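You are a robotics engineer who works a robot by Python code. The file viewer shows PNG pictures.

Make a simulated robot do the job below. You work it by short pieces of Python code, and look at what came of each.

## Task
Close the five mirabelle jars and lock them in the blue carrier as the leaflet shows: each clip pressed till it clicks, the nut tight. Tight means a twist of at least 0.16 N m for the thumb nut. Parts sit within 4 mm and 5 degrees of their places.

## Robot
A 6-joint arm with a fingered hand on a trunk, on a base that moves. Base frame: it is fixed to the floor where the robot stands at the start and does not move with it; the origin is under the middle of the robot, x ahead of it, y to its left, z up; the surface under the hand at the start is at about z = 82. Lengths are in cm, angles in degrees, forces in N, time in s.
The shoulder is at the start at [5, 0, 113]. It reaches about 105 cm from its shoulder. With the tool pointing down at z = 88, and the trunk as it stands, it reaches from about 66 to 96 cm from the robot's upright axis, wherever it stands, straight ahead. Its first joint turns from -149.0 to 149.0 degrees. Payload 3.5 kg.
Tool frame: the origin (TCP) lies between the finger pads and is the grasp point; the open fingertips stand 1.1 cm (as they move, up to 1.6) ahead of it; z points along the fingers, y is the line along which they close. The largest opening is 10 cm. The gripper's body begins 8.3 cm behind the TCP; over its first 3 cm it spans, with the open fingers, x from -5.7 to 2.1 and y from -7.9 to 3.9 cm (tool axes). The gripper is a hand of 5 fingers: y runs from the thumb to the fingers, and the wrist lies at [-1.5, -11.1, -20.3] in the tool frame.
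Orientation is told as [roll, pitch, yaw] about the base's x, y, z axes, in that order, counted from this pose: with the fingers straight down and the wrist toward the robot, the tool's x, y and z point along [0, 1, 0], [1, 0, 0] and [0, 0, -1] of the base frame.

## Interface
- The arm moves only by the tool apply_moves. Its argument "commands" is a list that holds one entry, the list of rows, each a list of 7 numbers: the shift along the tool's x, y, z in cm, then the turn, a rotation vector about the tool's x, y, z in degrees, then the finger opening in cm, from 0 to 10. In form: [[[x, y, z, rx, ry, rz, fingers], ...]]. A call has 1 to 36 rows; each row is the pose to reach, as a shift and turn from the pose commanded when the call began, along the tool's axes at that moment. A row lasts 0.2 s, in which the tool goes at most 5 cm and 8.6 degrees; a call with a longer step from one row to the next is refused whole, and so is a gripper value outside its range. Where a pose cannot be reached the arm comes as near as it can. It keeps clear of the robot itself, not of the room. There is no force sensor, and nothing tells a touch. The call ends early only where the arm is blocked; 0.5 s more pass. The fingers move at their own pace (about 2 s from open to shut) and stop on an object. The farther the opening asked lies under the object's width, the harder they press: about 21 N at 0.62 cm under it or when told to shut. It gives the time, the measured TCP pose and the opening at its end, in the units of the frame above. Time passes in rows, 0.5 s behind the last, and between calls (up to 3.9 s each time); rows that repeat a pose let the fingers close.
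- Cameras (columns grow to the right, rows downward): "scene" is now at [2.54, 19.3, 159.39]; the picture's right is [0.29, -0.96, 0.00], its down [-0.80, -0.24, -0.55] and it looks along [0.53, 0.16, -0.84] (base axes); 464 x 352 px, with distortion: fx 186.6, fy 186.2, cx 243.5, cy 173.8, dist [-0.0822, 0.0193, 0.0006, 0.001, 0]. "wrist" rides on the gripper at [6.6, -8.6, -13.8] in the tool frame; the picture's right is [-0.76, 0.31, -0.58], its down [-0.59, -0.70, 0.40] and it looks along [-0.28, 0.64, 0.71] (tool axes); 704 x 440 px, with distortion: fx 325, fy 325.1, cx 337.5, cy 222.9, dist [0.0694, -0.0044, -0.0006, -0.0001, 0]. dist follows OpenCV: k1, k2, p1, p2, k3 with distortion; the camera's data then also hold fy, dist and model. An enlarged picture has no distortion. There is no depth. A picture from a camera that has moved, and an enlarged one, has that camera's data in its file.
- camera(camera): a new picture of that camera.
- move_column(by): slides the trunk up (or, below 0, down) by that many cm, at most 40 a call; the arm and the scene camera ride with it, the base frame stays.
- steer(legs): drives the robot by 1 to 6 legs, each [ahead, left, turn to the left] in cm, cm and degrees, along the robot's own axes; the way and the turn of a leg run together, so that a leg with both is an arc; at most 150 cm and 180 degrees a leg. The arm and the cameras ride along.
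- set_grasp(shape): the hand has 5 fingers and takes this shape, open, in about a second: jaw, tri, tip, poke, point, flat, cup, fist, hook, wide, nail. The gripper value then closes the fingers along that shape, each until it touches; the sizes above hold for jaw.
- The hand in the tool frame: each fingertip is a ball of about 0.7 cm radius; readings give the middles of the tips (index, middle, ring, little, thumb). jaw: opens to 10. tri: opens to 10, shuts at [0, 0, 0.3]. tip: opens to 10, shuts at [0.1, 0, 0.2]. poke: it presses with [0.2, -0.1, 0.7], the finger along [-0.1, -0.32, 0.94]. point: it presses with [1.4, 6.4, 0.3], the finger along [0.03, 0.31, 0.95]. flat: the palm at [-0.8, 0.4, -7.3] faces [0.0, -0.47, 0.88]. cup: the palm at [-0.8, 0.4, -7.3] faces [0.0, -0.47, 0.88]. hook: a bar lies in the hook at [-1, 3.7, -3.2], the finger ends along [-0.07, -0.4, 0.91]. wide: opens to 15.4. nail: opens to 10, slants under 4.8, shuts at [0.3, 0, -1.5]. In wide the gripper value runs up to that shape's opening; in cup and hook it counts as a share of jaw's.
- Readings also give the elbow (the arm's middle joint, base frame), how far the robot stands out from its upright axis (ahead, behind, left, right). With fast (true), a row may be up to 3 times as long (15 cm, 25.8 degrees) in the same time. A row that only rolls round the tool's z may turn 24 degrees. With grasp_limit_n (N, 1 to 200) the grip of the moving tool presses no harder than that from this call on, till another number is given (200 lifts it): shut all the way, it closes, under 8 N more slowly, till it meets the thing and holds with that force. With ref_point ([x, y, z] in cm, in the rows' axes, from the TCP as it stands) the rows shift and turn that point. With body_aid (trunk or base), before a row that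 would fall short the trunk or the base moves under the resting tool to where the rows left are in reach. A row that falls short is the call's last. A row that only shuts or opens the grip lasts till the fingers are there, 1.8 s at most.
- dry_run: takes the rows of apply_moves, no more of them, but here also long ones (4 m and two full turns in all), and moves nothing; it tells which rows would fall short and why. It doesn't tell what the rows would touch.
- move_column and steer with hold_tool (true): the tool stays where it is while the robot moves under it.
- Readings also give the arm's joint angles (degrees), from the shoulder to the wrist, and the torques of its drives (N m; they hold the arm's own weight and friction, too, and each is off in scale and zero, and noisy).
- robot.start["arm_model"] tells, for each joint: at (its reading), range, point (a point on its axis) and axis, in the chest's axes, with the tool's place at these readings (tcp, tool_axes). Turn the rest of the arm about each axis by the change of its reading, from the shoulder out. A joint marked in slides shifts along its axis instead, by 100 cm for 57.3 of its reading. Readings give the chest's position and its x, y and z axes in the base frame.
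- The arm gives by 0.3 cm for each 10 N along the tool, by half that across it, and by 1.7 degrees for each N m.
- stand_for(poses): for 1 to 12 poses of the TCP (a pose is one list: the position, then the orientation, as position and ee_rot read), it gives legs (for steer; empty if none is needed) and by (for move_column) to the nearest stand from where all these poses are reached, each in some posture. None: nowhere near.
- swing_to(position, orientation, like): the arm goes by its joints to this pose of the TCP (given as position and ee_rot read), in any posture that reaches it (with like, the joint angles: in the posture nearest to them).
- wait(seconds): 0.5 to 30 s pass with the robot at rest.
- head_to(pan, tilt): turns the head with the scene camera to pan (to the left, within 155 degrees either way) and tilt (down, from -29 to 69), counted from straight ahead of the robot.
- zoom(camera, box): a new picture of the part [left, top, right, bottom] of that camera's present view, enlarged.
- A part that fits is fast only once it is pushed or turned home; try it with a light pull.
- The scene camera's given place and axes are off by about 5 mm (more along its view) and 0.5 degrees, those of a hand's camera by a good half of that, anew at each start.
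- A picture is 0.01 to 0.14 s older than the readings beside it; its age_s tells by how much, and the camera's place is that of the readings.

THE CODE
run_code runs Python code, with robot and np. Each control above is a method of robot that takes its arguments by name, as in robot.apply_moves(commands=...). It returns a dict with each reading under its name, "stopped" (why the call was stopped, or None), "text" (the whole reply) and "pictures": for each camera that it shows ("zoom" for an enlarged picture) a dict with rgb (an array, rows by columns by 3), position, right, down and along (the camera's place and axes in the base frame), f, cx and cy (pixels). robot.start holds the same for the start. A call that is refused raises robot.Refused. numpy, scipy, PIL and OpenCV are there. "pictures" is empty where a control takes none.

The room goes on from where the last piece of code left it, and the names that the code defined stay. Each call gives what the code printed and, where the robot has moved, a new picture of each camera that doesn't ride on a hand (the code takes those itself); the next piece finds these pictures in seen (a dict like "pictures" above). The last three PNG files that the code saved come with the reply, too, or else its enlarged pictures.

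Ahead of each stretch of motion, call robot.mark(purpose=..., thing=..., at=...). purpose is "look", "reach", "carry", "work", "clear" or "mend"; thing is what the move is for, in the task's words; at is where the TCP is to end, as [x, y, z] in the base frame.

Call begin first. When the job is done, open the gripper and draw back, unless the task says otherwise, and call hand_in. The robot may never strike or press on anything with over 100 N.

Request:
begin()

```text
The code runs in /workdir/runs/start0.
t: 0.0
position: [70.39, 24.06, 114.15]
ee_rot: [-0.1, 0.0, 0.0]
opening: 9.99
shape: jaw
fingertips: [[0.6, 5.56, 0.01], [-1.08, 5.81, 0.42], [-2.8, 5.73, -0.02], [-4.27, 5.3, -2.08], [-0.06, -5.82, 0.37]]
joint angles: [-22.5, 110.3, 0.0, 8.3, -13.7, -75.8, 21.7]
joint torques: [-0.07, 16.82, -0.38, 9.25, -0.23, 0.81, -0.12]
elbow: [50.41, 18.76, 131.32]
trunk travel left (down, up): [-62.5, 8.5]
robot x, y, heading: [-0.02, 0.06, 0.2]
stands out: [77.5, 31.0, 32.6, 31.0]
chest position: [0.09, 0.06, 113.02]
chest axes: [[1.0, 0.0, -0.0008], [0.0, 1.0, -0.0012], [0.0008, 0.0012, 1.0]]
head pan, tilt: [16.9, 56.6]
at 0 s; pictures: scene
```

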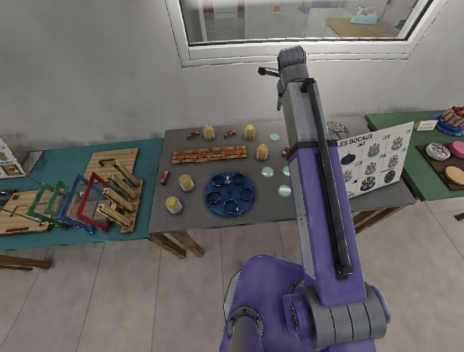

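```python
print(robot.start.keys())
print(robot.start['arm_model'])
from PIL import Image
def save(p,name):
    Image.fromarray(p['rgb'] if isinstance(p,dict) else p).save(name)
r=robot.zoom(camera='scene',box=[325,115,425,205]); save(r['pictures']['zoom'],'a.png'); print(r['text'], r['pictures']['zoom']['rgb'].shape)
r=robot.zoom(camera='scene',box=[150,110,310,235]); save(r['pictures']['zoom'],'b.png')
r=robot.camera(camera='wrist'); save(r['pictures']['wrist'],'c.png'); print(r['text'])
```

```text
dict_keys(['stopped', 'text', 't', 'position', 'ee_rot', 'opening', 'shape', 'fingertips', 'joint angles', 'joint torques', 'elbow', 'trunk travel left (down, up)', 'robot x, y, heading', 'stands out', 'chest position', 'chest axes', 'head pan, tilt', 'pictures', 'arm_model'])
{'at': [-22.48, 110.25, 0.0, 8.32, -13.72, -75.8, 21.72], 'range': [[-147.0, 147.0], [38.0, 138.0], [0.0, 0.0], [0.0, 19.0], [-164.0, 164.0], [-115.0, 115.0], [-172.0, 172.0]], 'point': [[4.92, -0.12, -12.96], [4.92, -0.14, 0.04], [36.11, 12.76, 12.53], [50.43, 18.69, 18.27], [50.43, 18.69, 18.27], [59.1, 22.27, 21.74], [63.02, 22.28, 16.56]], 'axis': [[0.0008, 0.0012, -1.0], [0.3824, -0.924, -0.0008], [0.0, 0.0, 0.0], [0.8666, 0.3584, 0.3472], [0.8666, 0.3584, 0.3472], [0.2955, -0.9293, 0.2216], [0.6024, 0.0012, -0.7982]], 'slides': [False, False, False, True, False, False, False], 'tcp': [70.24, 23.8, 1.46], 'tool_axes': [[0.0, 1.0, 0.0015], [1.0, 0.0, 0.0007], [0.0007, 0.0015, -1.0]]}
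3.66 times; it has an f, cx and cy of its own (354, 464, 3)
taken
at 0 s; pictures: a.png, b.png, c.png
```

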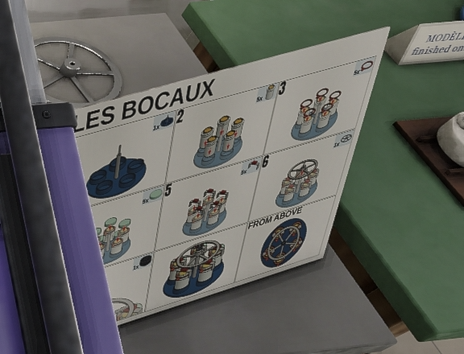

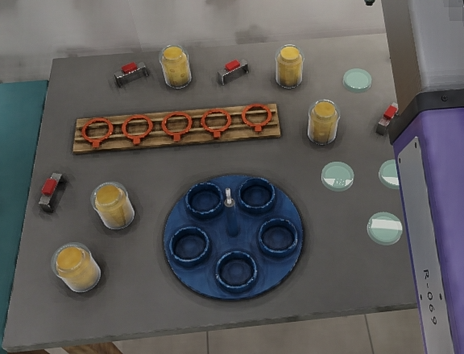

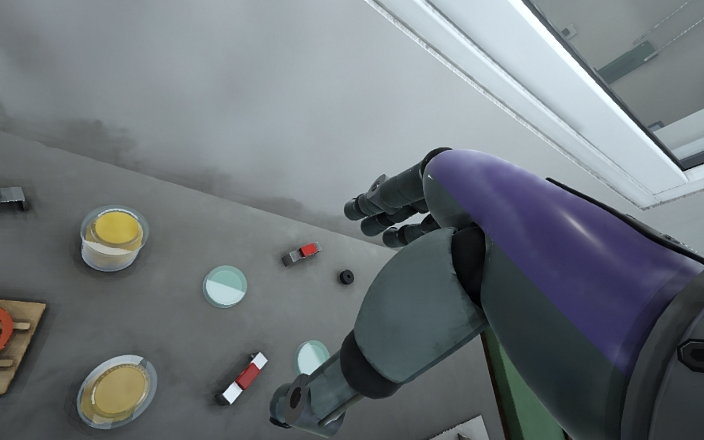

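```python
def zoom(cam,box,name=None,up=2):
    r=robot.zoom(camera=cam,box=box); p=r['pictures']['zoom']
    if name:
        im=Image.fromarray(p['rgb']); im=im.resize((int(im.width*up),int(im.height*up)),Image.LANCZOS); im.save(name)
    return p
zoom('scene',[335,130,385,170],'a.png')
zoom('scene',[362,130,412,170],'b.png')
zoom('scene',[345,160,400,202],'c.png')
```

```text
at 0 s; pictures: a.png, b.png, c.png
```

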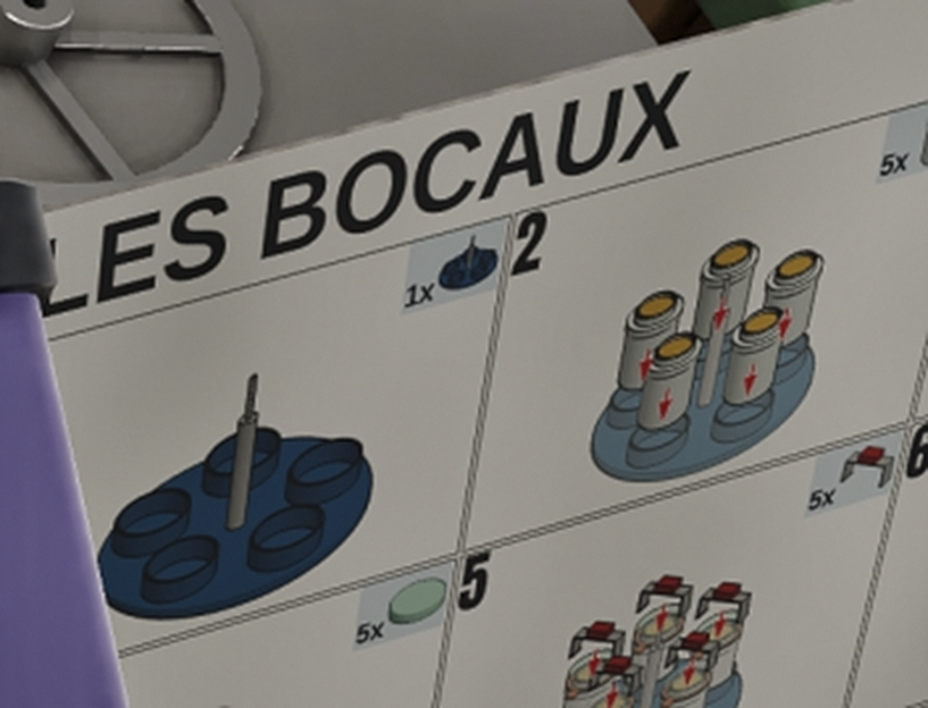

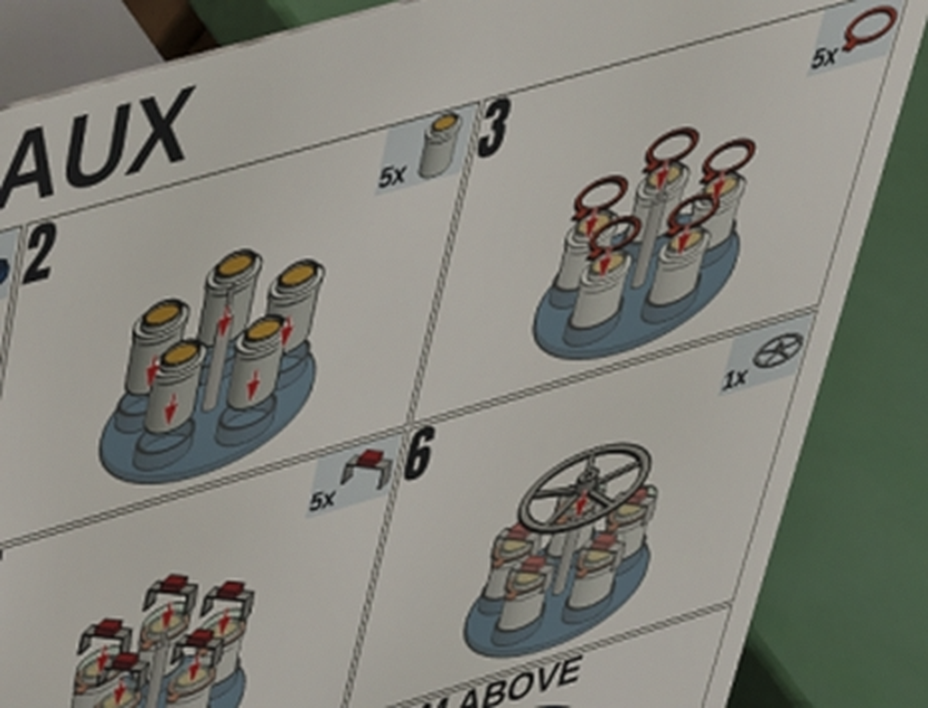

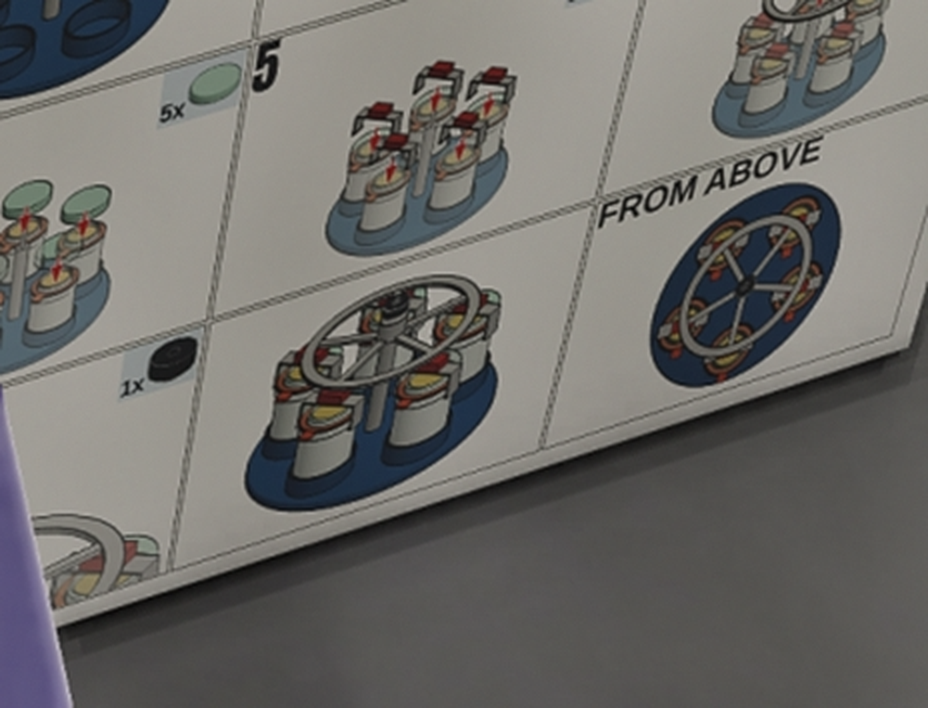

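```python
p=zoom('scene',[350,150,428,208],None)
im=Image.fromarray(p['rgb']); print(im.size)
im.crop((170,85,320,235)).resize((900,900),Image.BICUBIC).save('a.png')
zoom('scene',[395,95,464,175],'b.png')
zoom('scene',[168,116,246,175],'c.png')
```

```text
(464, 354)
at 0 s; pictures: a.png, b.png, c.png
```

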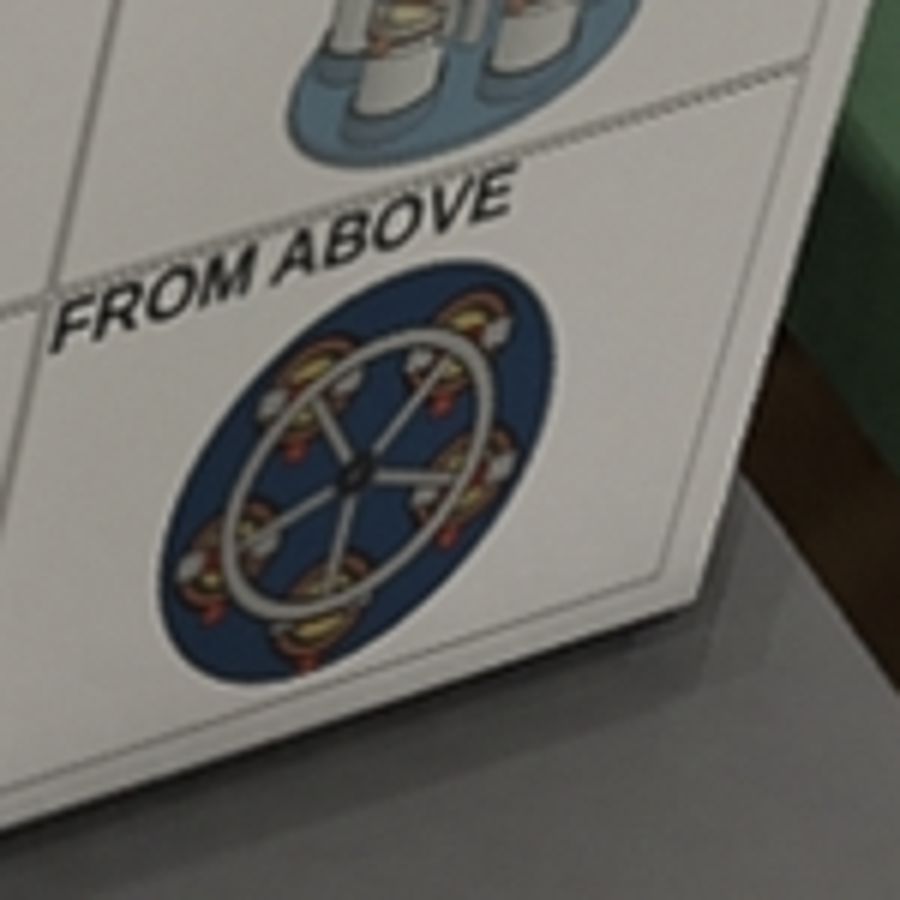

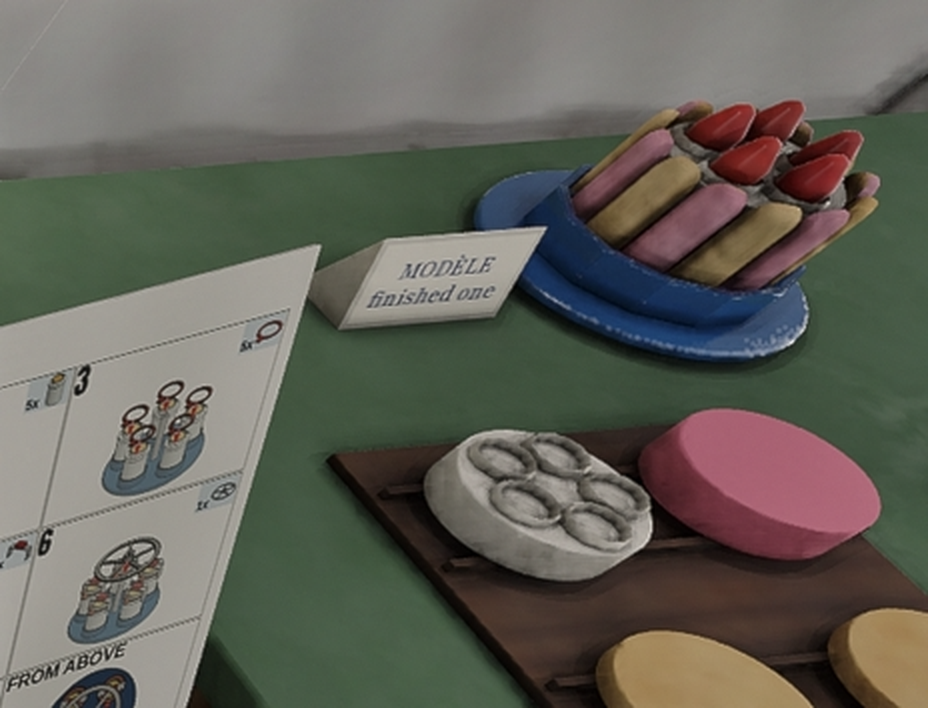

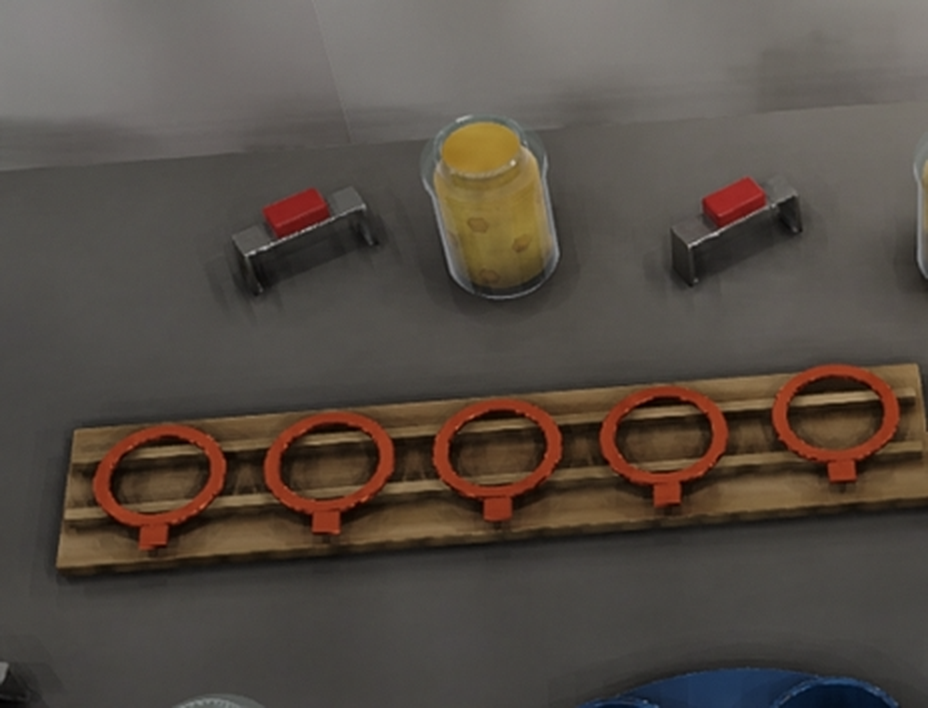

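```python
import cv2, pickle
from scipy.spatial.transform import Rotation as Rot
from scipy.optimize import least_squares
np.set_printoptions(precision=2,suppress=True,linewidth=160)
print({k:(v if k!='rgb' else v.shape) for k,v in robot.start['pictures']['scene'].items()})
print({k:(v if k!='rgb' else v.shape) for k,v in p.items()})
def proj(p,X):
    X=np.asarray(X,float); d=X-np.array(p['position'])
    x=d@np.array(p['right']); y=d@np.array(p['down']); z=d@np.array(p['along'])
    x=x/z;y=y/z
    if p.get('dist') is not None and np.any(p['dist']):
        k1,k2,p1,p2,k3=p['dist']; r2=x*x+y*y; s=1+k1*r2+k2*r2*r2+k3*r2**3
        x,y=x*s+2*p1*x*y+p2*(r2+2*x*x), y*s+p1*(r2+2*y*y)+2*p2*x*y
    return np.stack([p['f']*x+p['cx'],p.get('fy',p['f'])*y+p['cy']],-1)
def ray(p,uv):
    uv=np.asarray(uv,float).reshape(-1,2)
    if p.get('dist') is not None and np.any(p['dist']):
        K=np.array([[p['f'],0,p['cx']],[0,p.get('fy',p['f']),p['cy']],[0,0,1]])
        n=cv2.undistortPointsIter(uv.reshape(-1,1,2),K,np.array(p['dist'],float),None,None,(cv2.TERM_CRITERIA_COUNT|cv2.TERM_CRITERIA_EPS,50,1e-9)).reshape(-1,2)
    else:
        n=np.stack([(uv[:,0]-p['cx'])/p['f'],(uv[:,1]-p['cy'])/p.get('fy',p['f'])],-1)
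    d=n[:,:1]*np.array(p['right'])+n[:,1:]*np.array(p['down'])+np.array(p['along'])
    return d/np.linalg.norm(d,axis=1,keepdims=True)
def back(p,uv,z):
    d=ray(p,uv); o=np.array(p['position']); t=(z-o[2])/d[:,2]
    return np.squeeze(o+d*t[:,None])
def ortho(ps,x0,x1,y0,y1,z,s=10,grid=5):
    # image: up = +x, left = +y
    if isinstance(ps,dict): ps=[ps]
    xs=x1-(np.arange(int((x1-x0)*s))+.5)/s; ys=y1-(np.arange(int((y1-y0)*s))+.5)/s
    X=np.stack(np.broadcast_arrays(xs[:,None],ys[None,:],np.array(z,float)),-1)
    out=np.zeros(X.shape[:2]+(3,),np.uint8)
    for p in ps:
        uv=proj(p,X).astype(np.float32); h,w=p['rgb'].shape[:2]
        m=(uv[...,0]>=0)&(uv[...,0]<=w-1)&(uv[...,1]>=0)&(uv[...,1]<=h-1)&(((X-np.array(p['position']))@np.array(p['along']))>0)
        im=cv2.remap(np.ascontiguousarray(p['rgb']),uv[...,0],uv[...,1],cv2.INTER_CUBIC)
        out[m]=im[m]
    if grid:
        o2=out.copy()
        for x in np.arange(np.ceil(x0/grid)*grid,x1,grid):
            v=int((x1-x)*s); cv2.line(o2,(0,v),(out.shape[1],v),(255,255,255),1); cv2.putText(out,'%g'%x,(2,v-2),0,.4,(255,255,0),1)
        for y in np.arange(np.ceil(y0/grid)*grid,y1,grid):
            u=int((y1-y)*s); cv2.line(o2,(u,0),(u,out.shape[0]),(255,255,255),1); cv2.putText(out,'%g'%y,(u+2,12),0,.4,(255,255,0),1)
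        out=cv2.addWeighted(out,.8,o2,.2,0)
    return out
Z0=[]
for u in range(140,420,66):
    for v in (108,155,195):
        Z0.append(robot.zoom(camera='scene',box=[u,v,u+77,v+58])['pictures']['zoom'])
save(ortho(Z0,25,100,-50,70,82,s=10),'a.png')
```

```text
{'position': array([  2.54,  19.3 , 159.39]), 'right': array([ 0.29, -0.96,  0.  ]), 'down': array([-0.8 , -0.24, -0.55]), 'along': array([ 0.53,  0.16, -0.84]), 'f': 186.6, 'cx': 243.5, 'cy': 173.8, 'fy': 186.2, 'dist': array([-0.08,  0.02,  0.  ,  0.  ,  0.  ]), 'model': 'radial', 'age_s': 0.101, 'rgb': (352, 464, 3)}
{'position': array([  2.54,  19.3 , 159.39]), 'right': array([ 0.29, -0.96,  0.  ]), 'down': array([-0.8 , -0.24, -0.55]), 'along': array([ 0.53,  0.16, -0.84]), 'f': 978.9, 'cx': -572.7, 'cy': 148.4, 'age_s': 0.101, 'rgb': (354, 464, 3)}
Traceback (most recent call last):
  File "code4", line 50, in <module>
    Z0.append(robot.zoom(camera='scene',box=[u,v,u+77,v+58])['pictures']['zoom'])
              ~~~~~~~~~~^^^^^^^^^^^^^^^^^^^^^^^^^^^^^^^^^^^^
Refused: 481 is not a number from 0 to 464
at 0 s; pictures: 020_zoom.png, 021_zoom.png, 022_zoom.png
```

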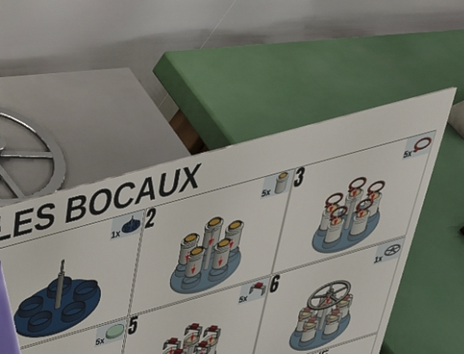

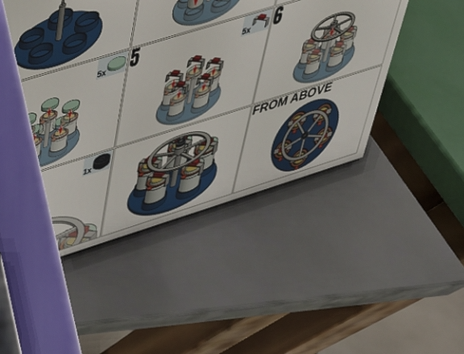

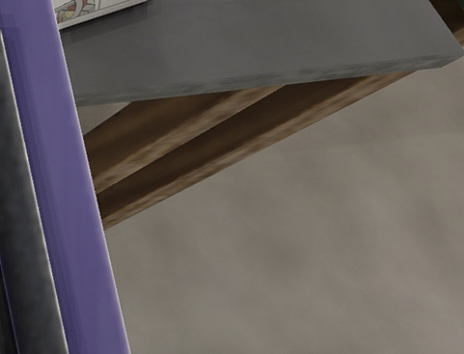

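```python
save(ortho(Z0,20,100,-45,85,82,s=9),'a.png')
W0=robot.camera(camera='wrist')['pictures']['wrist']
print({k:(v if k!='rgb' else v.shape) for k,v in W0.items()})
save(ortho(W0,20,100,-45,85,82,s=9),'b.png')
```

```text
{'position': array([ 61.72,  30.78, 128.11]), 'right': array([ 0.31, -0.76,  0.58]), 'down': array([-0.7 , -0.59, -0.4 ]), 'along': array([ 0.64, -0.28, -0.71]), 'f': 325.0, 'cx': 337.5, 'cy': 222.9, 'fy': 325.1, 'dist': array([ 0.07, -0.  , -0.  , -0.  ,  0.  ]), 'model': 'radial', 'age_s': 0.1, 'rgb': (440, 704, 3)}
at 0 s; pictures: a.png, b.png
```

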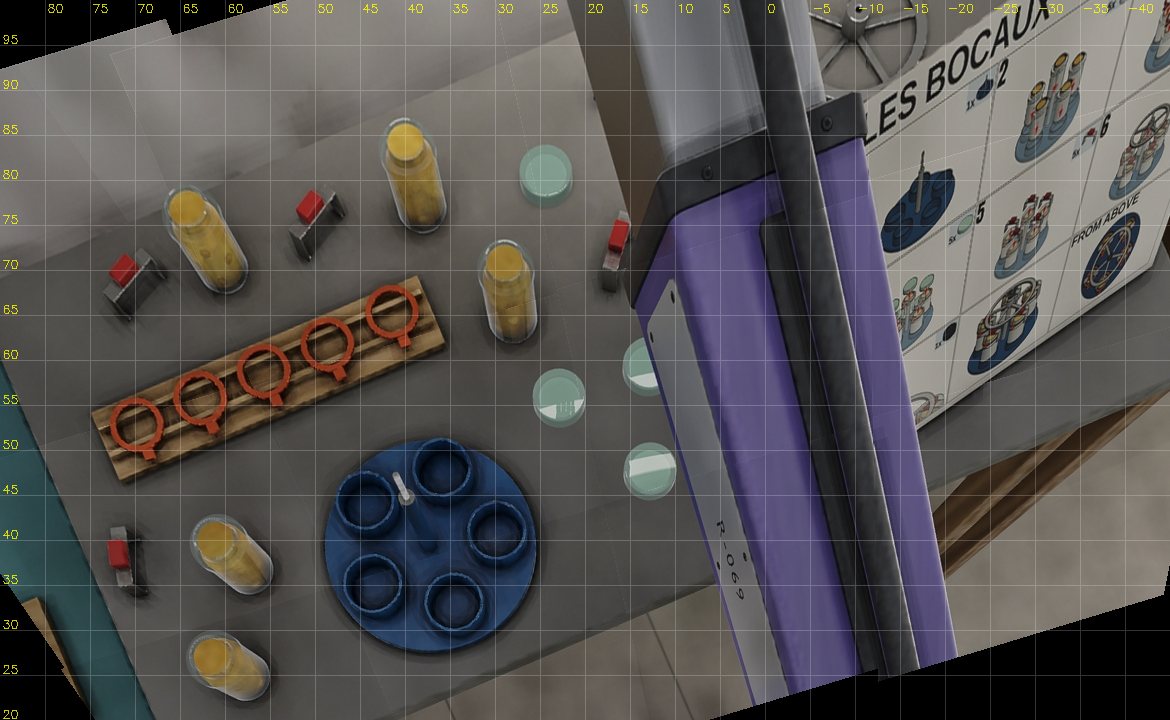

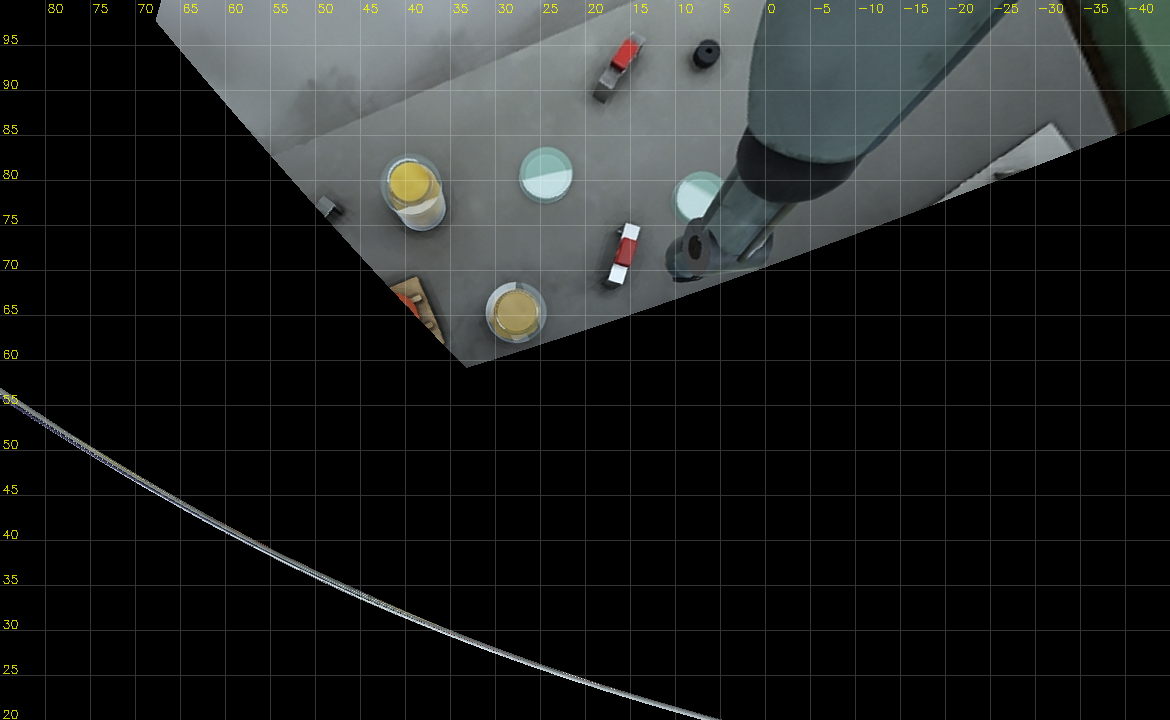

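```python
def zat(cam,p,X,half,name=None,up=2):
    u,v=proj(p,X); h,w=p['rgb'].shape[:2]
    hv=half*h/w
    u=min(max(u,half),w-half); v=min(max(v,hv),h-hv)
    return zoom(cam,[int(round(u-half)),int(round(v-hv)),int(round(u+half)),int(round(v+hv))],name,up)
pj=zat('wrist',W0,[77,38,86],70,'a.png',1.5)
pc=zat('wrist',W0,[92,12,83],59,'b.png',1.5)
pl=zat('wrist',W0,[76,21,83],100,'c.png',1.5)
```

```text
at 0 s; pictures: a.png, b.png, c.png
```

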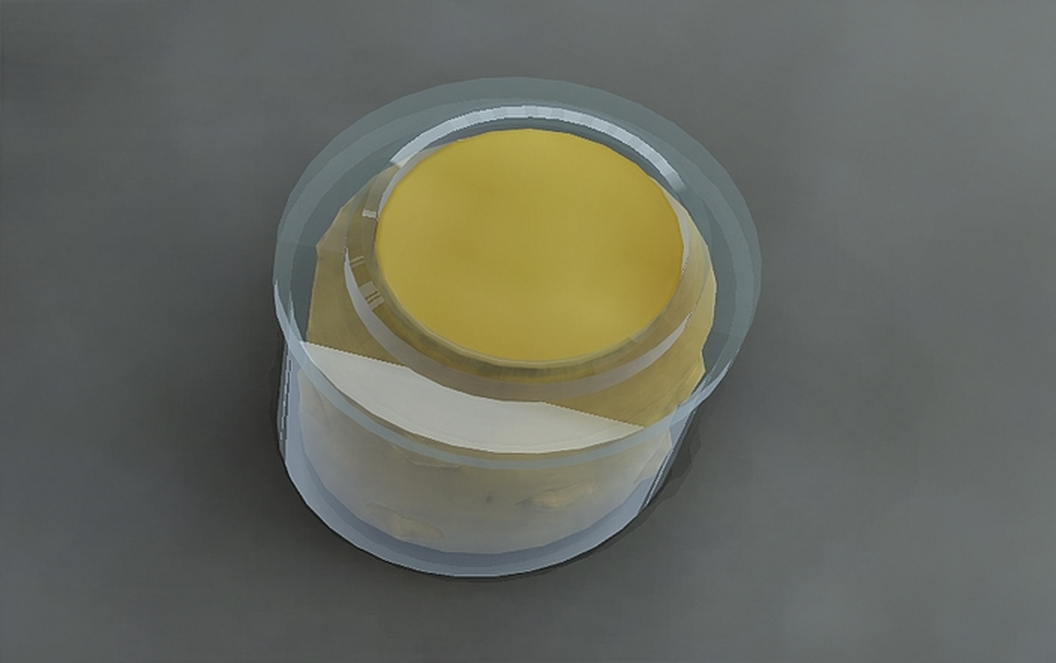

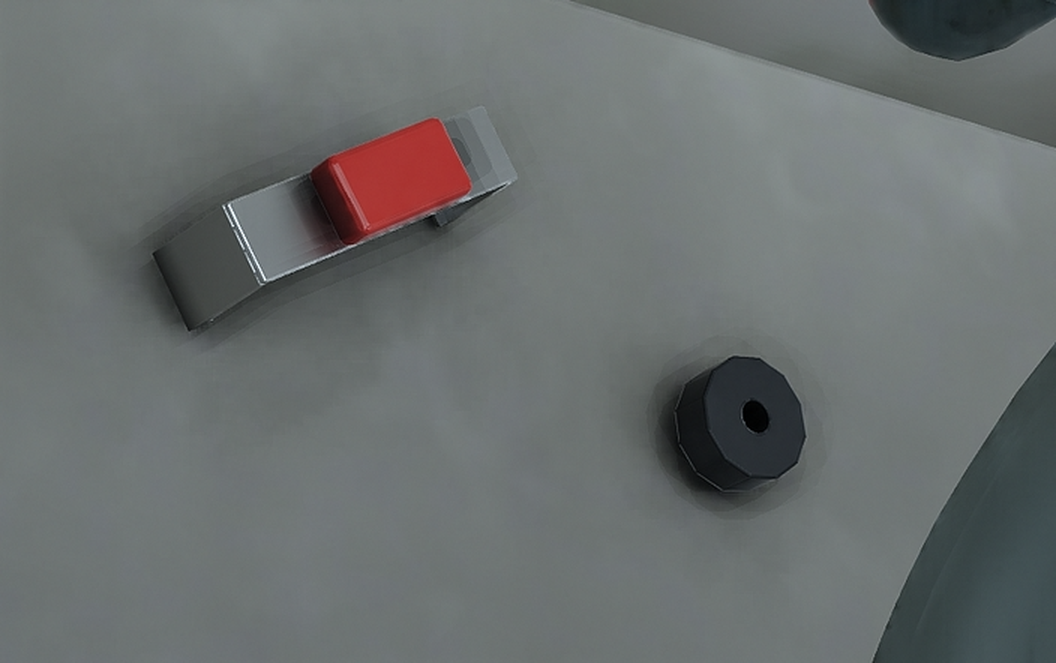

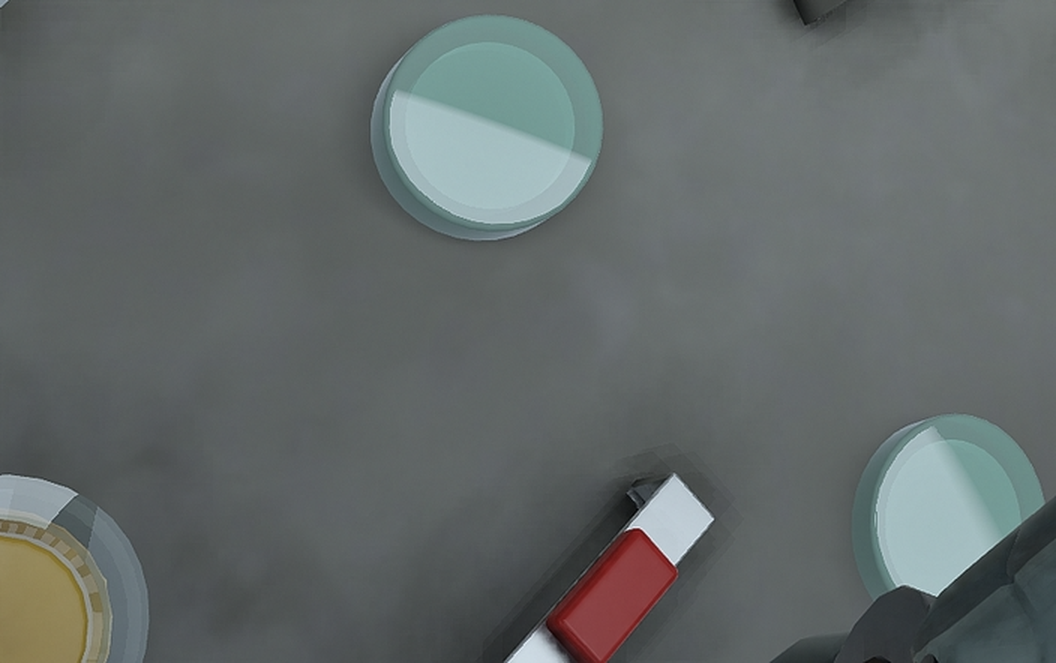

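```python
S0=robot.camera(camera='scene')['pictures']['scene']
pa=zat('scene',S0,[39.3,37.2,84],39,'a.png',2.5)
pb=zat('scene',S0,[33,62,84],39,'b.png',2.5)
pd=zat('scene',S0,[73,36,84],39,'c.png',2.5)
```

```text
at 0 s; pictures: a.png, b.png, c.png
```

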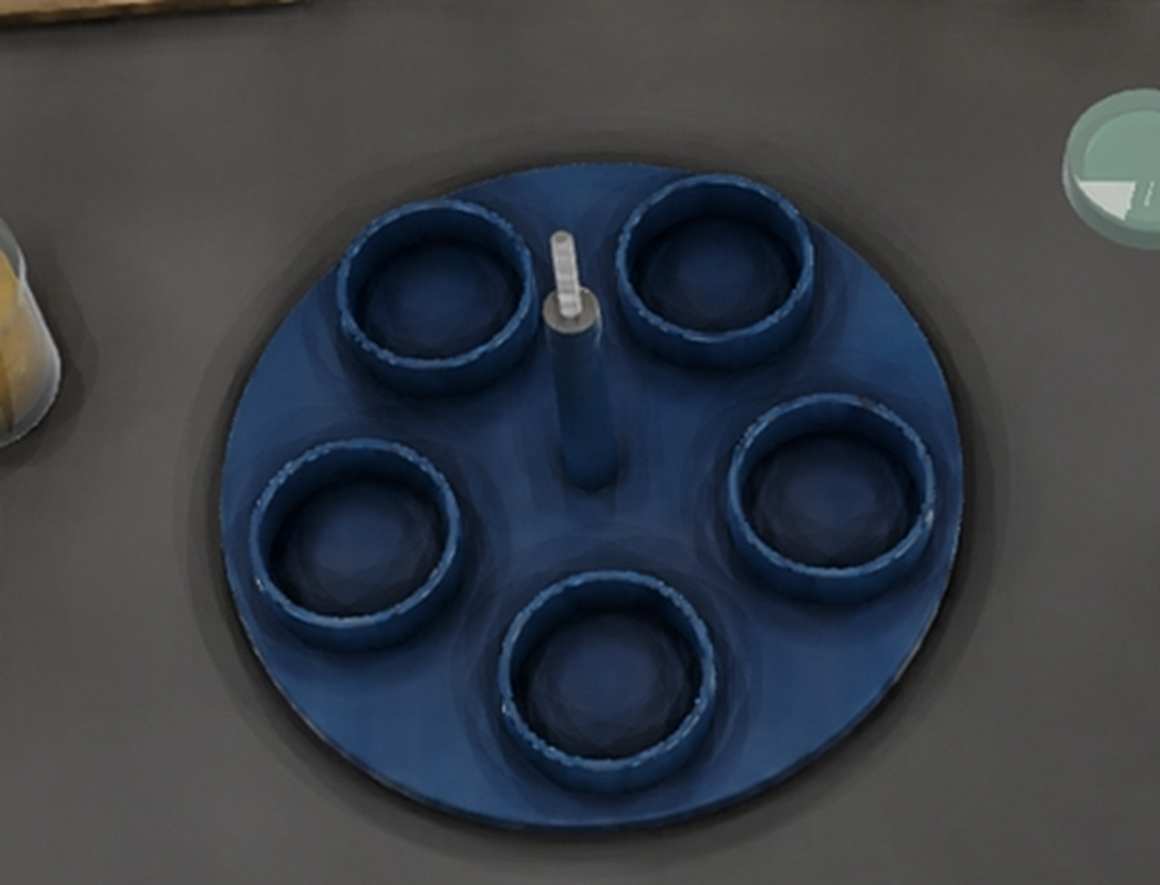

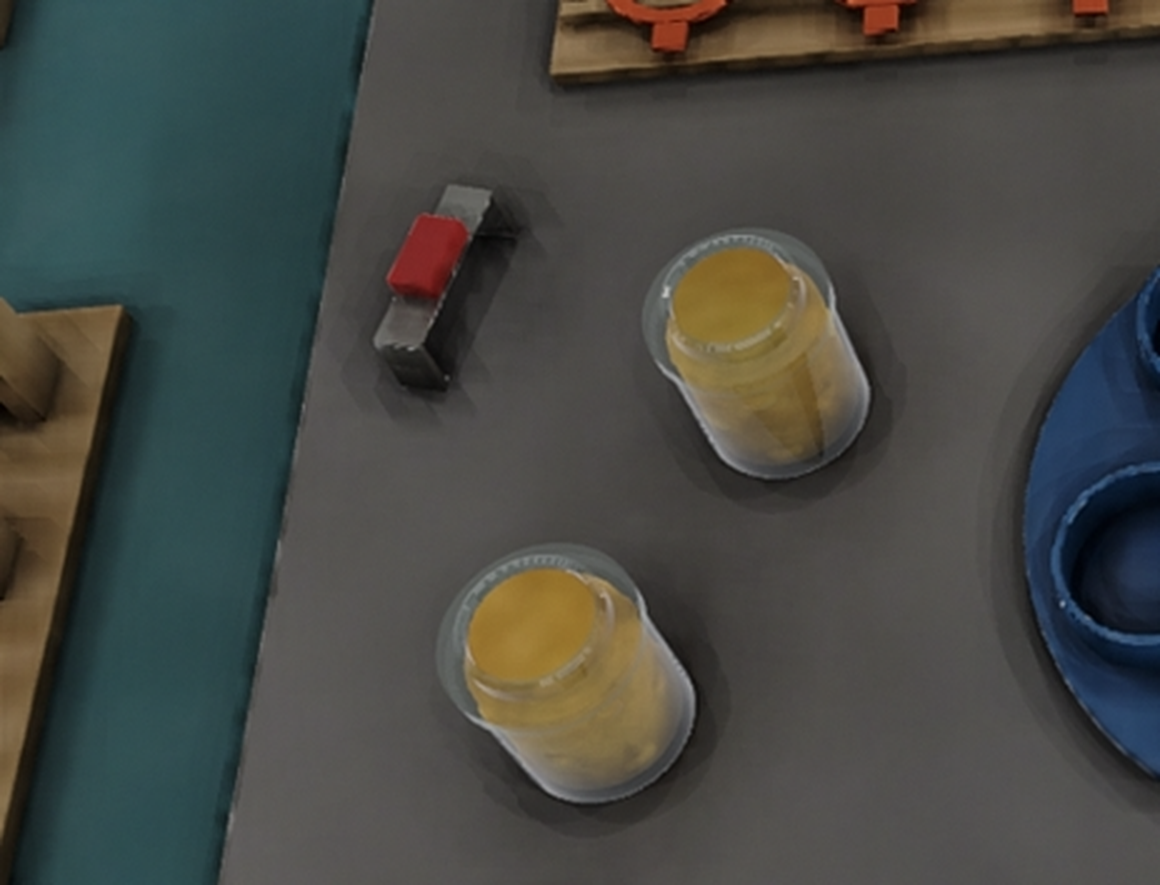

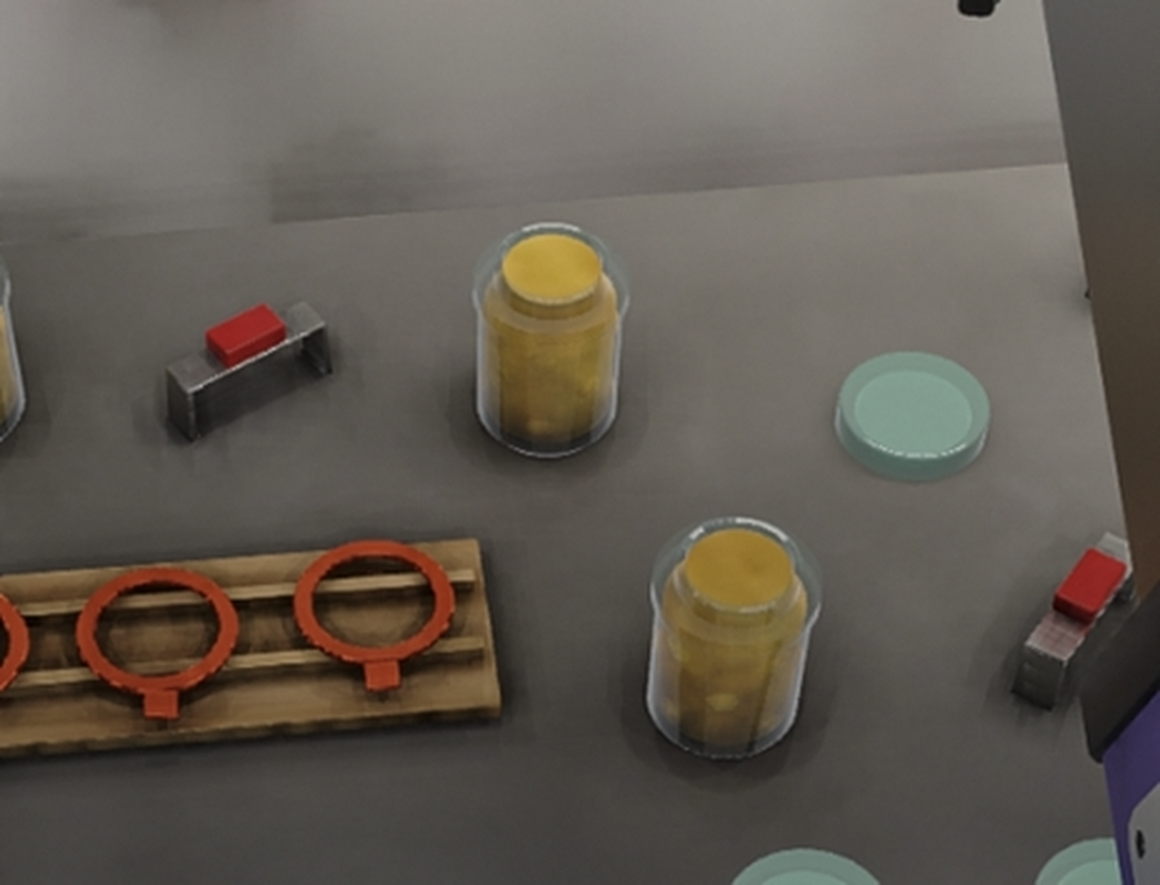

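```python
print(repr(S0['right'].tolist()),S0['down'].tolist(),S0['position'].tolist(),S0['dist'].tolist())
print(W0['right'].tolist(),W0['position'].tolist(), robot.start['position'],robot.start['ee_rot'])
# average several zooms of the leaflet
acc=[];
for i in range(6):
    q=robot.zoom(camera='scene',box=[338,150,415,208])['pictures']['zoom']; acc.append(q['rgb'].astype(float))
av=np.mean(acc,0).astype(np.uint8)
Image.fromarray(av).resize((1392,1062),Image.LANCZOS).save('a.png')
L1=dict(q,rgb=av)
```

```text
[0.2908, -0.9568, 0.0009] [-0.7994, -0.2435, -0.5492] [2.54, 19.3, 159.39] [-0.0822, 0.0193, 0.0006, 0.001, 0.0]
[0.3074, -0.7564, 0.5774] [61.72, 30.78, 128.11] [70.39, 24.06, 114.15] [-0.1, 0.0, 0.0]
at 0 s; pictures: a.png
```

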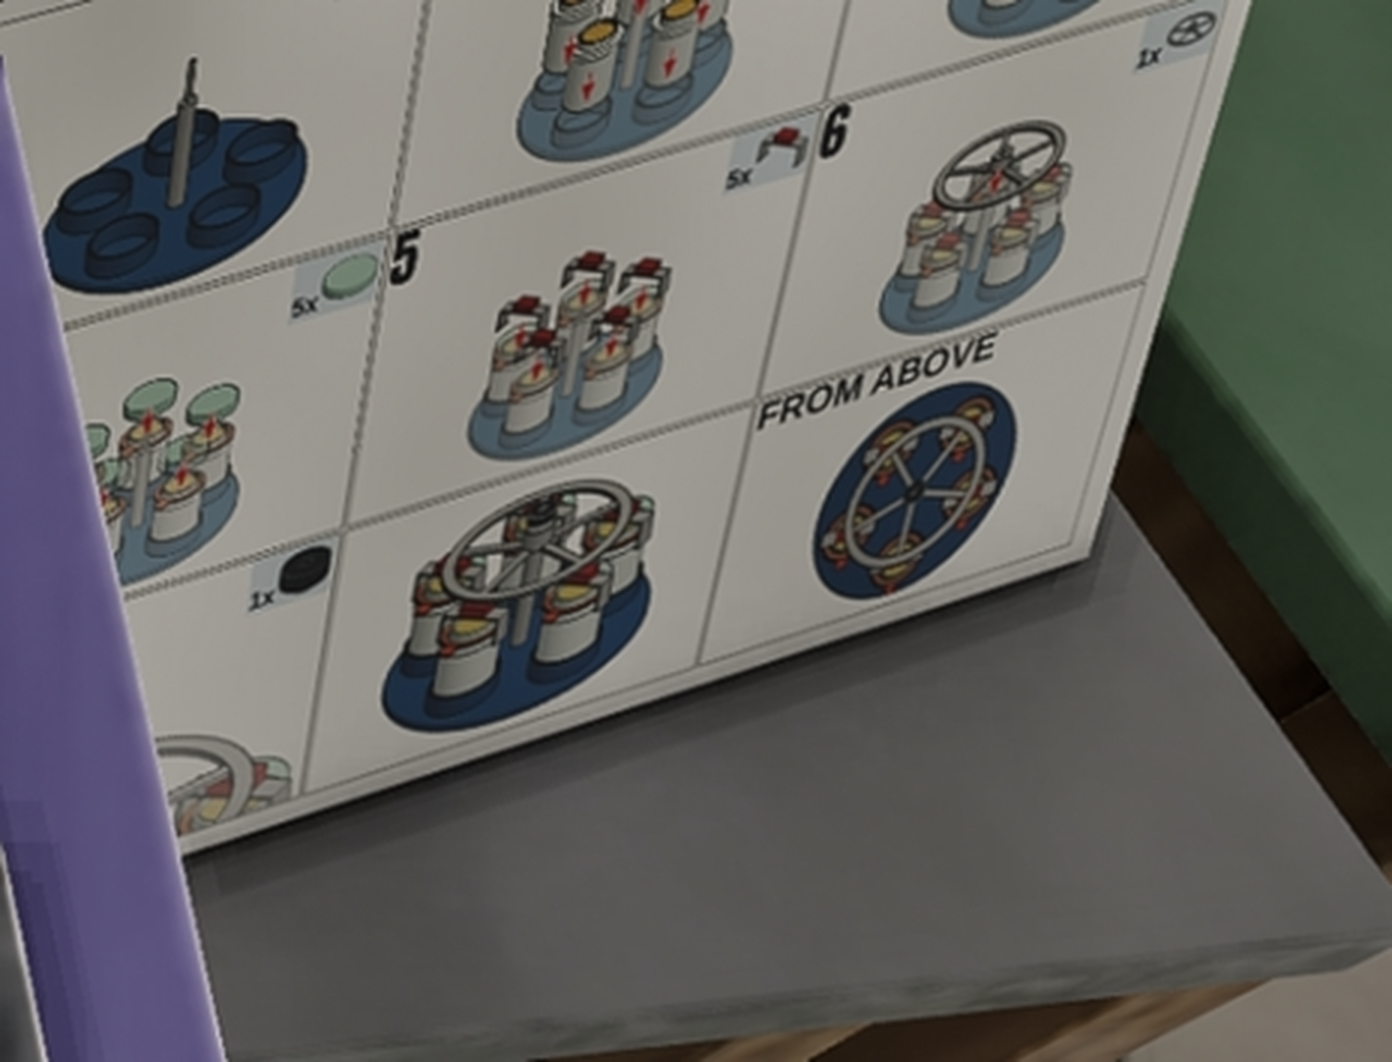

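```python
big=np.array(Image.fromarray(av).resize((1392,1062),Image.LANCZOS))
src=np.float32([[345,527],[1146,283],[1072,543],[300,793]])
dst=np.float32([[0,0],[1500,0],[1500,620],[0,620]])
Hm=cv2.getPerspectiveTransform(src,dst)
o=cv2.warpPerspective(big,Hm,(1500,620),flags=cv2.INTER_CUBIC)
save(np.clip(o*1.5,0,255).astype(np.uint8),'a.png')
```

```text
at 0 s; pictures: a.png
```

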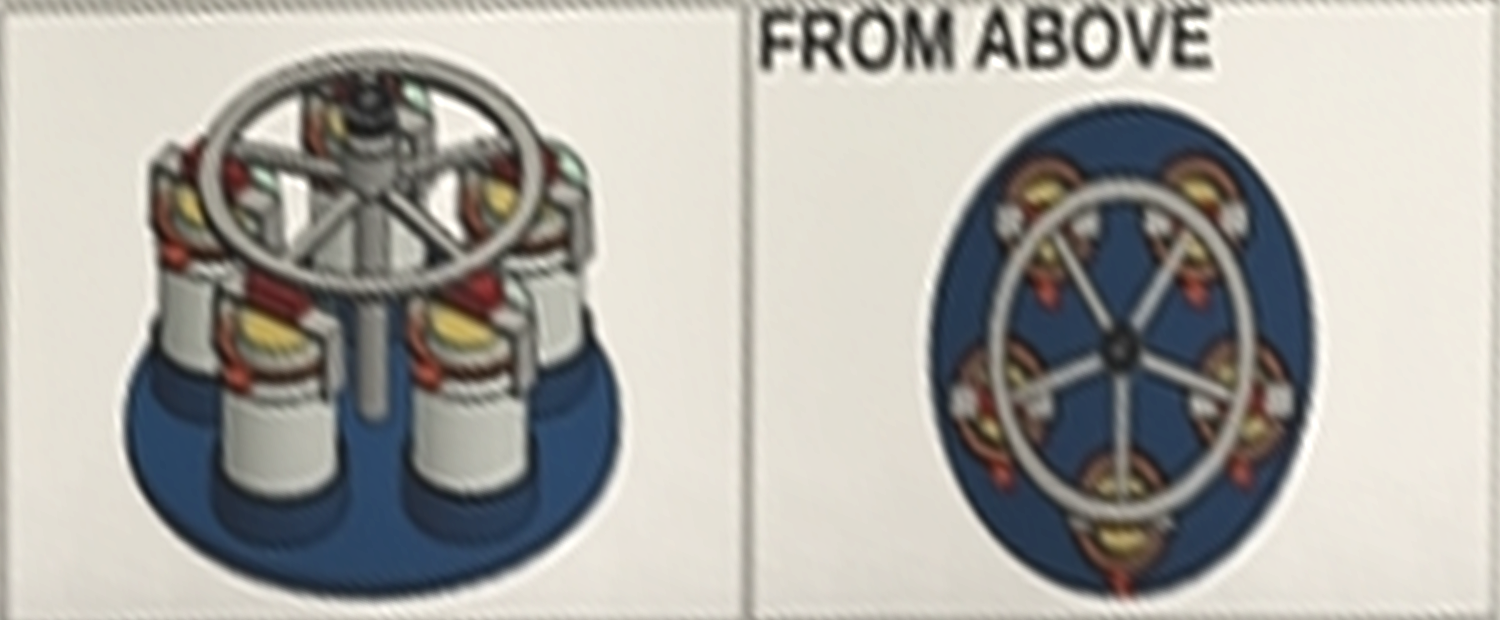

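```python
def unscale(pts,s): return (np.array(pts,float)+.5)/s-.5
def circfit(P):
    P=np.asarray(P)[:,:2]; A=np.c_[2*P,np.ones(len(P))]; s=np.linalg.lstsq(A,(P**2).sum(1),rcond=None)[0]
    c=s[:2]; r=np.sqrt(s[2]+c@c); return c,r,np.linalg.norm(P-c,axis=1)-r
def circ(c,z,r,n=90):
    a=np.linspace(0,2*np.pi,n); return np.c_[c[0]+r*np.cos(a),c[1]+r*np.sin(a),np.full(n,z)]
def overlay(p,curves,up=2,gain=1.0,col=(0,255,0)):
    im=cv2.resize(np.clip(p['rgb']*gain,0,255).astype(np.uint8),None,fx=up,fy=up,interpolation=cv2.INTER_CUBIC)
    for c in curves:
        uv=(proj(p,np.atleast_2d(c))+.5)*up-.5
        if len(uv)<=8 :
            for q in uv: cv2.drawMarker(im,(int(round(q[0])),int(round(q[1]))),col,0,10,1)
        else:
            for q in uv:
                if abs(q).max()<1e4: cv2.circle(im,(int(round(q[0])),int(round(q[1]))),1,col,-1)
    return im
def tri(obs):
    A=np.zeros((3,3));b=np.zeros(3)
    for p,uv in obs:
        d=ray(p,uv)[0]; M=np.eye(3)-np.outer(d,d); A+=M; b+=M@p['position']
    X=np.linalg.solve(A,b)
    return X,[float(np.linalg.norm(np.cross(X-p['position'],ray(p,uv)[0]))) for p,uv in obs]
yt=unscale([[376,240],[683,250],[528,128],[530,362],[420,163],[640,168],[420,325],[645,326]],1.5)
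ft=unscale([[274,270],[762,265],[520,77],[520,452],[340,140],[690,135]],1.5)
bs=unscale([[480,577],[385,558],[560,563],[315,510],[630,520]],1.5)
for z in (88,89,90):
    print(z,circfit(back(pj,yt,z))[:2],circfit(back(pj,ft,z))[:2])
print(circfit(back(pj,bs,82)))
print('top',tri([(pj,unscale([529,245],1.5)),(pd,unscale([552,267],2.5))]))
print('lid',tri([(pl,unscale([493,122],1.5)),(pd,unscale([913,409],2.5))]))
print('knob',tri([(pl,unscale([613,594],1.5)),(pd,unscale([1091,577],2.5))]))
print('board corner',back(pd,unscale([478,540],2.5),82.4))
```

```text
88 (array([77.46, 38.31]), np.float64(1.8547034140659244)) (array([77.23, 38.18]), np.float64(2.9381631753019715))
89 (array([77.07, 38.13]), np.float64(1.8084629898812206)) (array([76.84, 38.  ]), np.float64(2.864910540664986))
90 (array([76.67, 37.94]), np.float64(1.7622225656957495)) (array([76.45, 37.81]), np.float64(2.791657906026635))
(array([76.99, 38.05]), np.float64(2.643807835476134), array([ 0.  , -0.01,  0.01,  0.01, -0.01]))
top (array([77.07, 38.15, 88.84]), [0.050380034893908444, 0.05038003489391168])
lid (array([80.52, 24.3 , 82.25]), [0.0036570434185127475, 0.0036570434185089246])
knob (array([71.33, 16.4 , 85.09]), [0.05660532917270415, 0.05660532917270709])
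board corner [68.99 38.48 82.4 ]
at 0 s; pictures: none, as the robot has not moved
```

```python
from scipy.ndimage import map_coordinates, gaussian_filter
# carrier sockets from clicked rim points (outer rim)
so={'F':[[499,672],[718,668],[608,571],[608,769]],'L':[[249,535],[463,526],[362,438],[350,629]],'BL':[[336,285],[538,278],[440,197],[432,370]],'BR':[[616,262],[815,255],[712,174],[718,342]],'R':[[727,490],[936,486],[828,393],[835,579]]}
plate=unscale([[219,510],[965,490],[600,163],[400,795],[830,745]],2.5)
print('plate',circfit(back(pa,plate,82.4)))
for z in (84,84.3,84.6):
    cs=[circfit(back(pa,unscale(v,2.5),z)) for v in so.values()]
    C=np.array([c[0] for c in cs]); print(z,C.mean(0),np.linalg.norm(C-C.mean(0),axis=1),[round(c[1],2) for c in cs],np.degrees(np.arctan2(*(C-C.mean(0)).T[::-1])))
cc=circfit(back(pa,plate,82.4))[0]
for nm,uv in (('post',[572,309]),('stud',[561,238])):
    zs=np.arange(85,100,.05); d=[np.linalg.norm(back(pa,unscale(uv,2.5),z)[:2]-cc) for z in zs]; print(nm,zs[np.argmin(d)],min(d))
AM=robot.start['arm_model']
def fk(q):
    R=np.eye(3);t=np.zeros(3);pts=[]
    for i in range(7):
        a=np.array(AM['axis'][i],float);p0=np.array(AM['point'][i]);dq=q[i]-AM['at'][i]
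        pts.append(R@p0+t)
        if np.linalg.norm(a)<.5: continue
        a/=np.linalg.norm(a)
        if AM['slides'][i]: t=t+R@(a*dq*100/57.3)
        else:
            Ri=Rot.from_rotvec(a*np.radians(dq)).as_matrix(); t=t+R@(p0-Ri@p0); R=R@Ri
    return R@np.array(AM['tcp'])+t, R@np.array(AM['tool_axes']).T, pts
P,R,pts=fk(AM['at'])
print('wrist pts in tool',[R.T@(x-P) for x in pts[4:]], R.T@np.array(AM['axis'][6]))
```

```text
plate (array([39.03, 37.06]), np.float64(11.719936003094356), array([-0.07, -0.01,  0.03,  0.08, -0.04]))
84 [39.38 37.15] [7.68 7.67 7.69 7.67 7.64] [np.float64(3.18), np.float64(3.23), np.float64(3.25), np.float64(3.21), np.float64(3.2)] [-156.63  131.45   58.98  -12.64  -84.92]
84.3 [39.24 37.08] [7.65 7.64 7.66 7.64 7.61] [np.float64(3.17), np.float64(3.21), np.float64(3.24), np.float64(3.2), np.float64(3.19)] [-156.63  131.45   58.98  -12.64  -84.92]
84.6 [39.09 37.01] [7.62 7.61 7.63 7.61 7.58] [np.float64(3.16), np.float64(3.2), np.float64(3.22), np.float64(3.19), np.float64(3.18)] [-156.63  131.45   58.98  -12.64  -84.92]
post 92.39999999999958 0.043603842025487206
stud 96.19999999999936 0.003941615532972377
wrist pts in tool [array([ -5.08, -19.8 , -16.83]), array([ -1.5 , -11.13, -20.29]), array([ -1.5 ,  -7.21, -15.11])] [0.  0.6 0.8]
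at 0 s; pictures: none, as the robot has not moved
```

```python
robot.mark(purpose='look',thing='floor behind the robot',at=[70.4,24.1,114.2])
r=robot.head_to(pan=135,tilt=55); print(r['text'])
```

```text
t: 2.4
position: [70.4, 24.05, 114.15]
ee_rot: [-0.1, 0.1, 0.0]
opening: 9.99
shape: jaw
fingertips: [[0.6, 5.56, 0.01], [-1.08, 5.81, 0.42], [-2.8, 5.73, -0.02], [-4.27, 5.3, -2.08], [-0.06, -5.82, 0.37]]
joint angles: [-22.5, 110.2, 0.0, 8.3, -13.7, -75.8, 21.7]
joint torques: [-0.19, 16.75, 0.13, 9.43, -0.25, 0.82, -0.14]
elbow: [50.44, 18.78, 131.14]
trunk travel left (down, up): [-62.5, 8.5]
robot x, y, heading: [-0.02, 0.06, 0.2]
stands out: [77.5, 31.0, 32.6, 31.0]
chest position: [0.08, 0.06, 113.02]
chest axes: [[1.0, 0.0, -0.0007], [0.0, 1.0, -0.0012], [0.0007, 0.0012, 1.0]]
head pan, tilt: [135.0, 55.1]
at 2 s; pictures: scene
```

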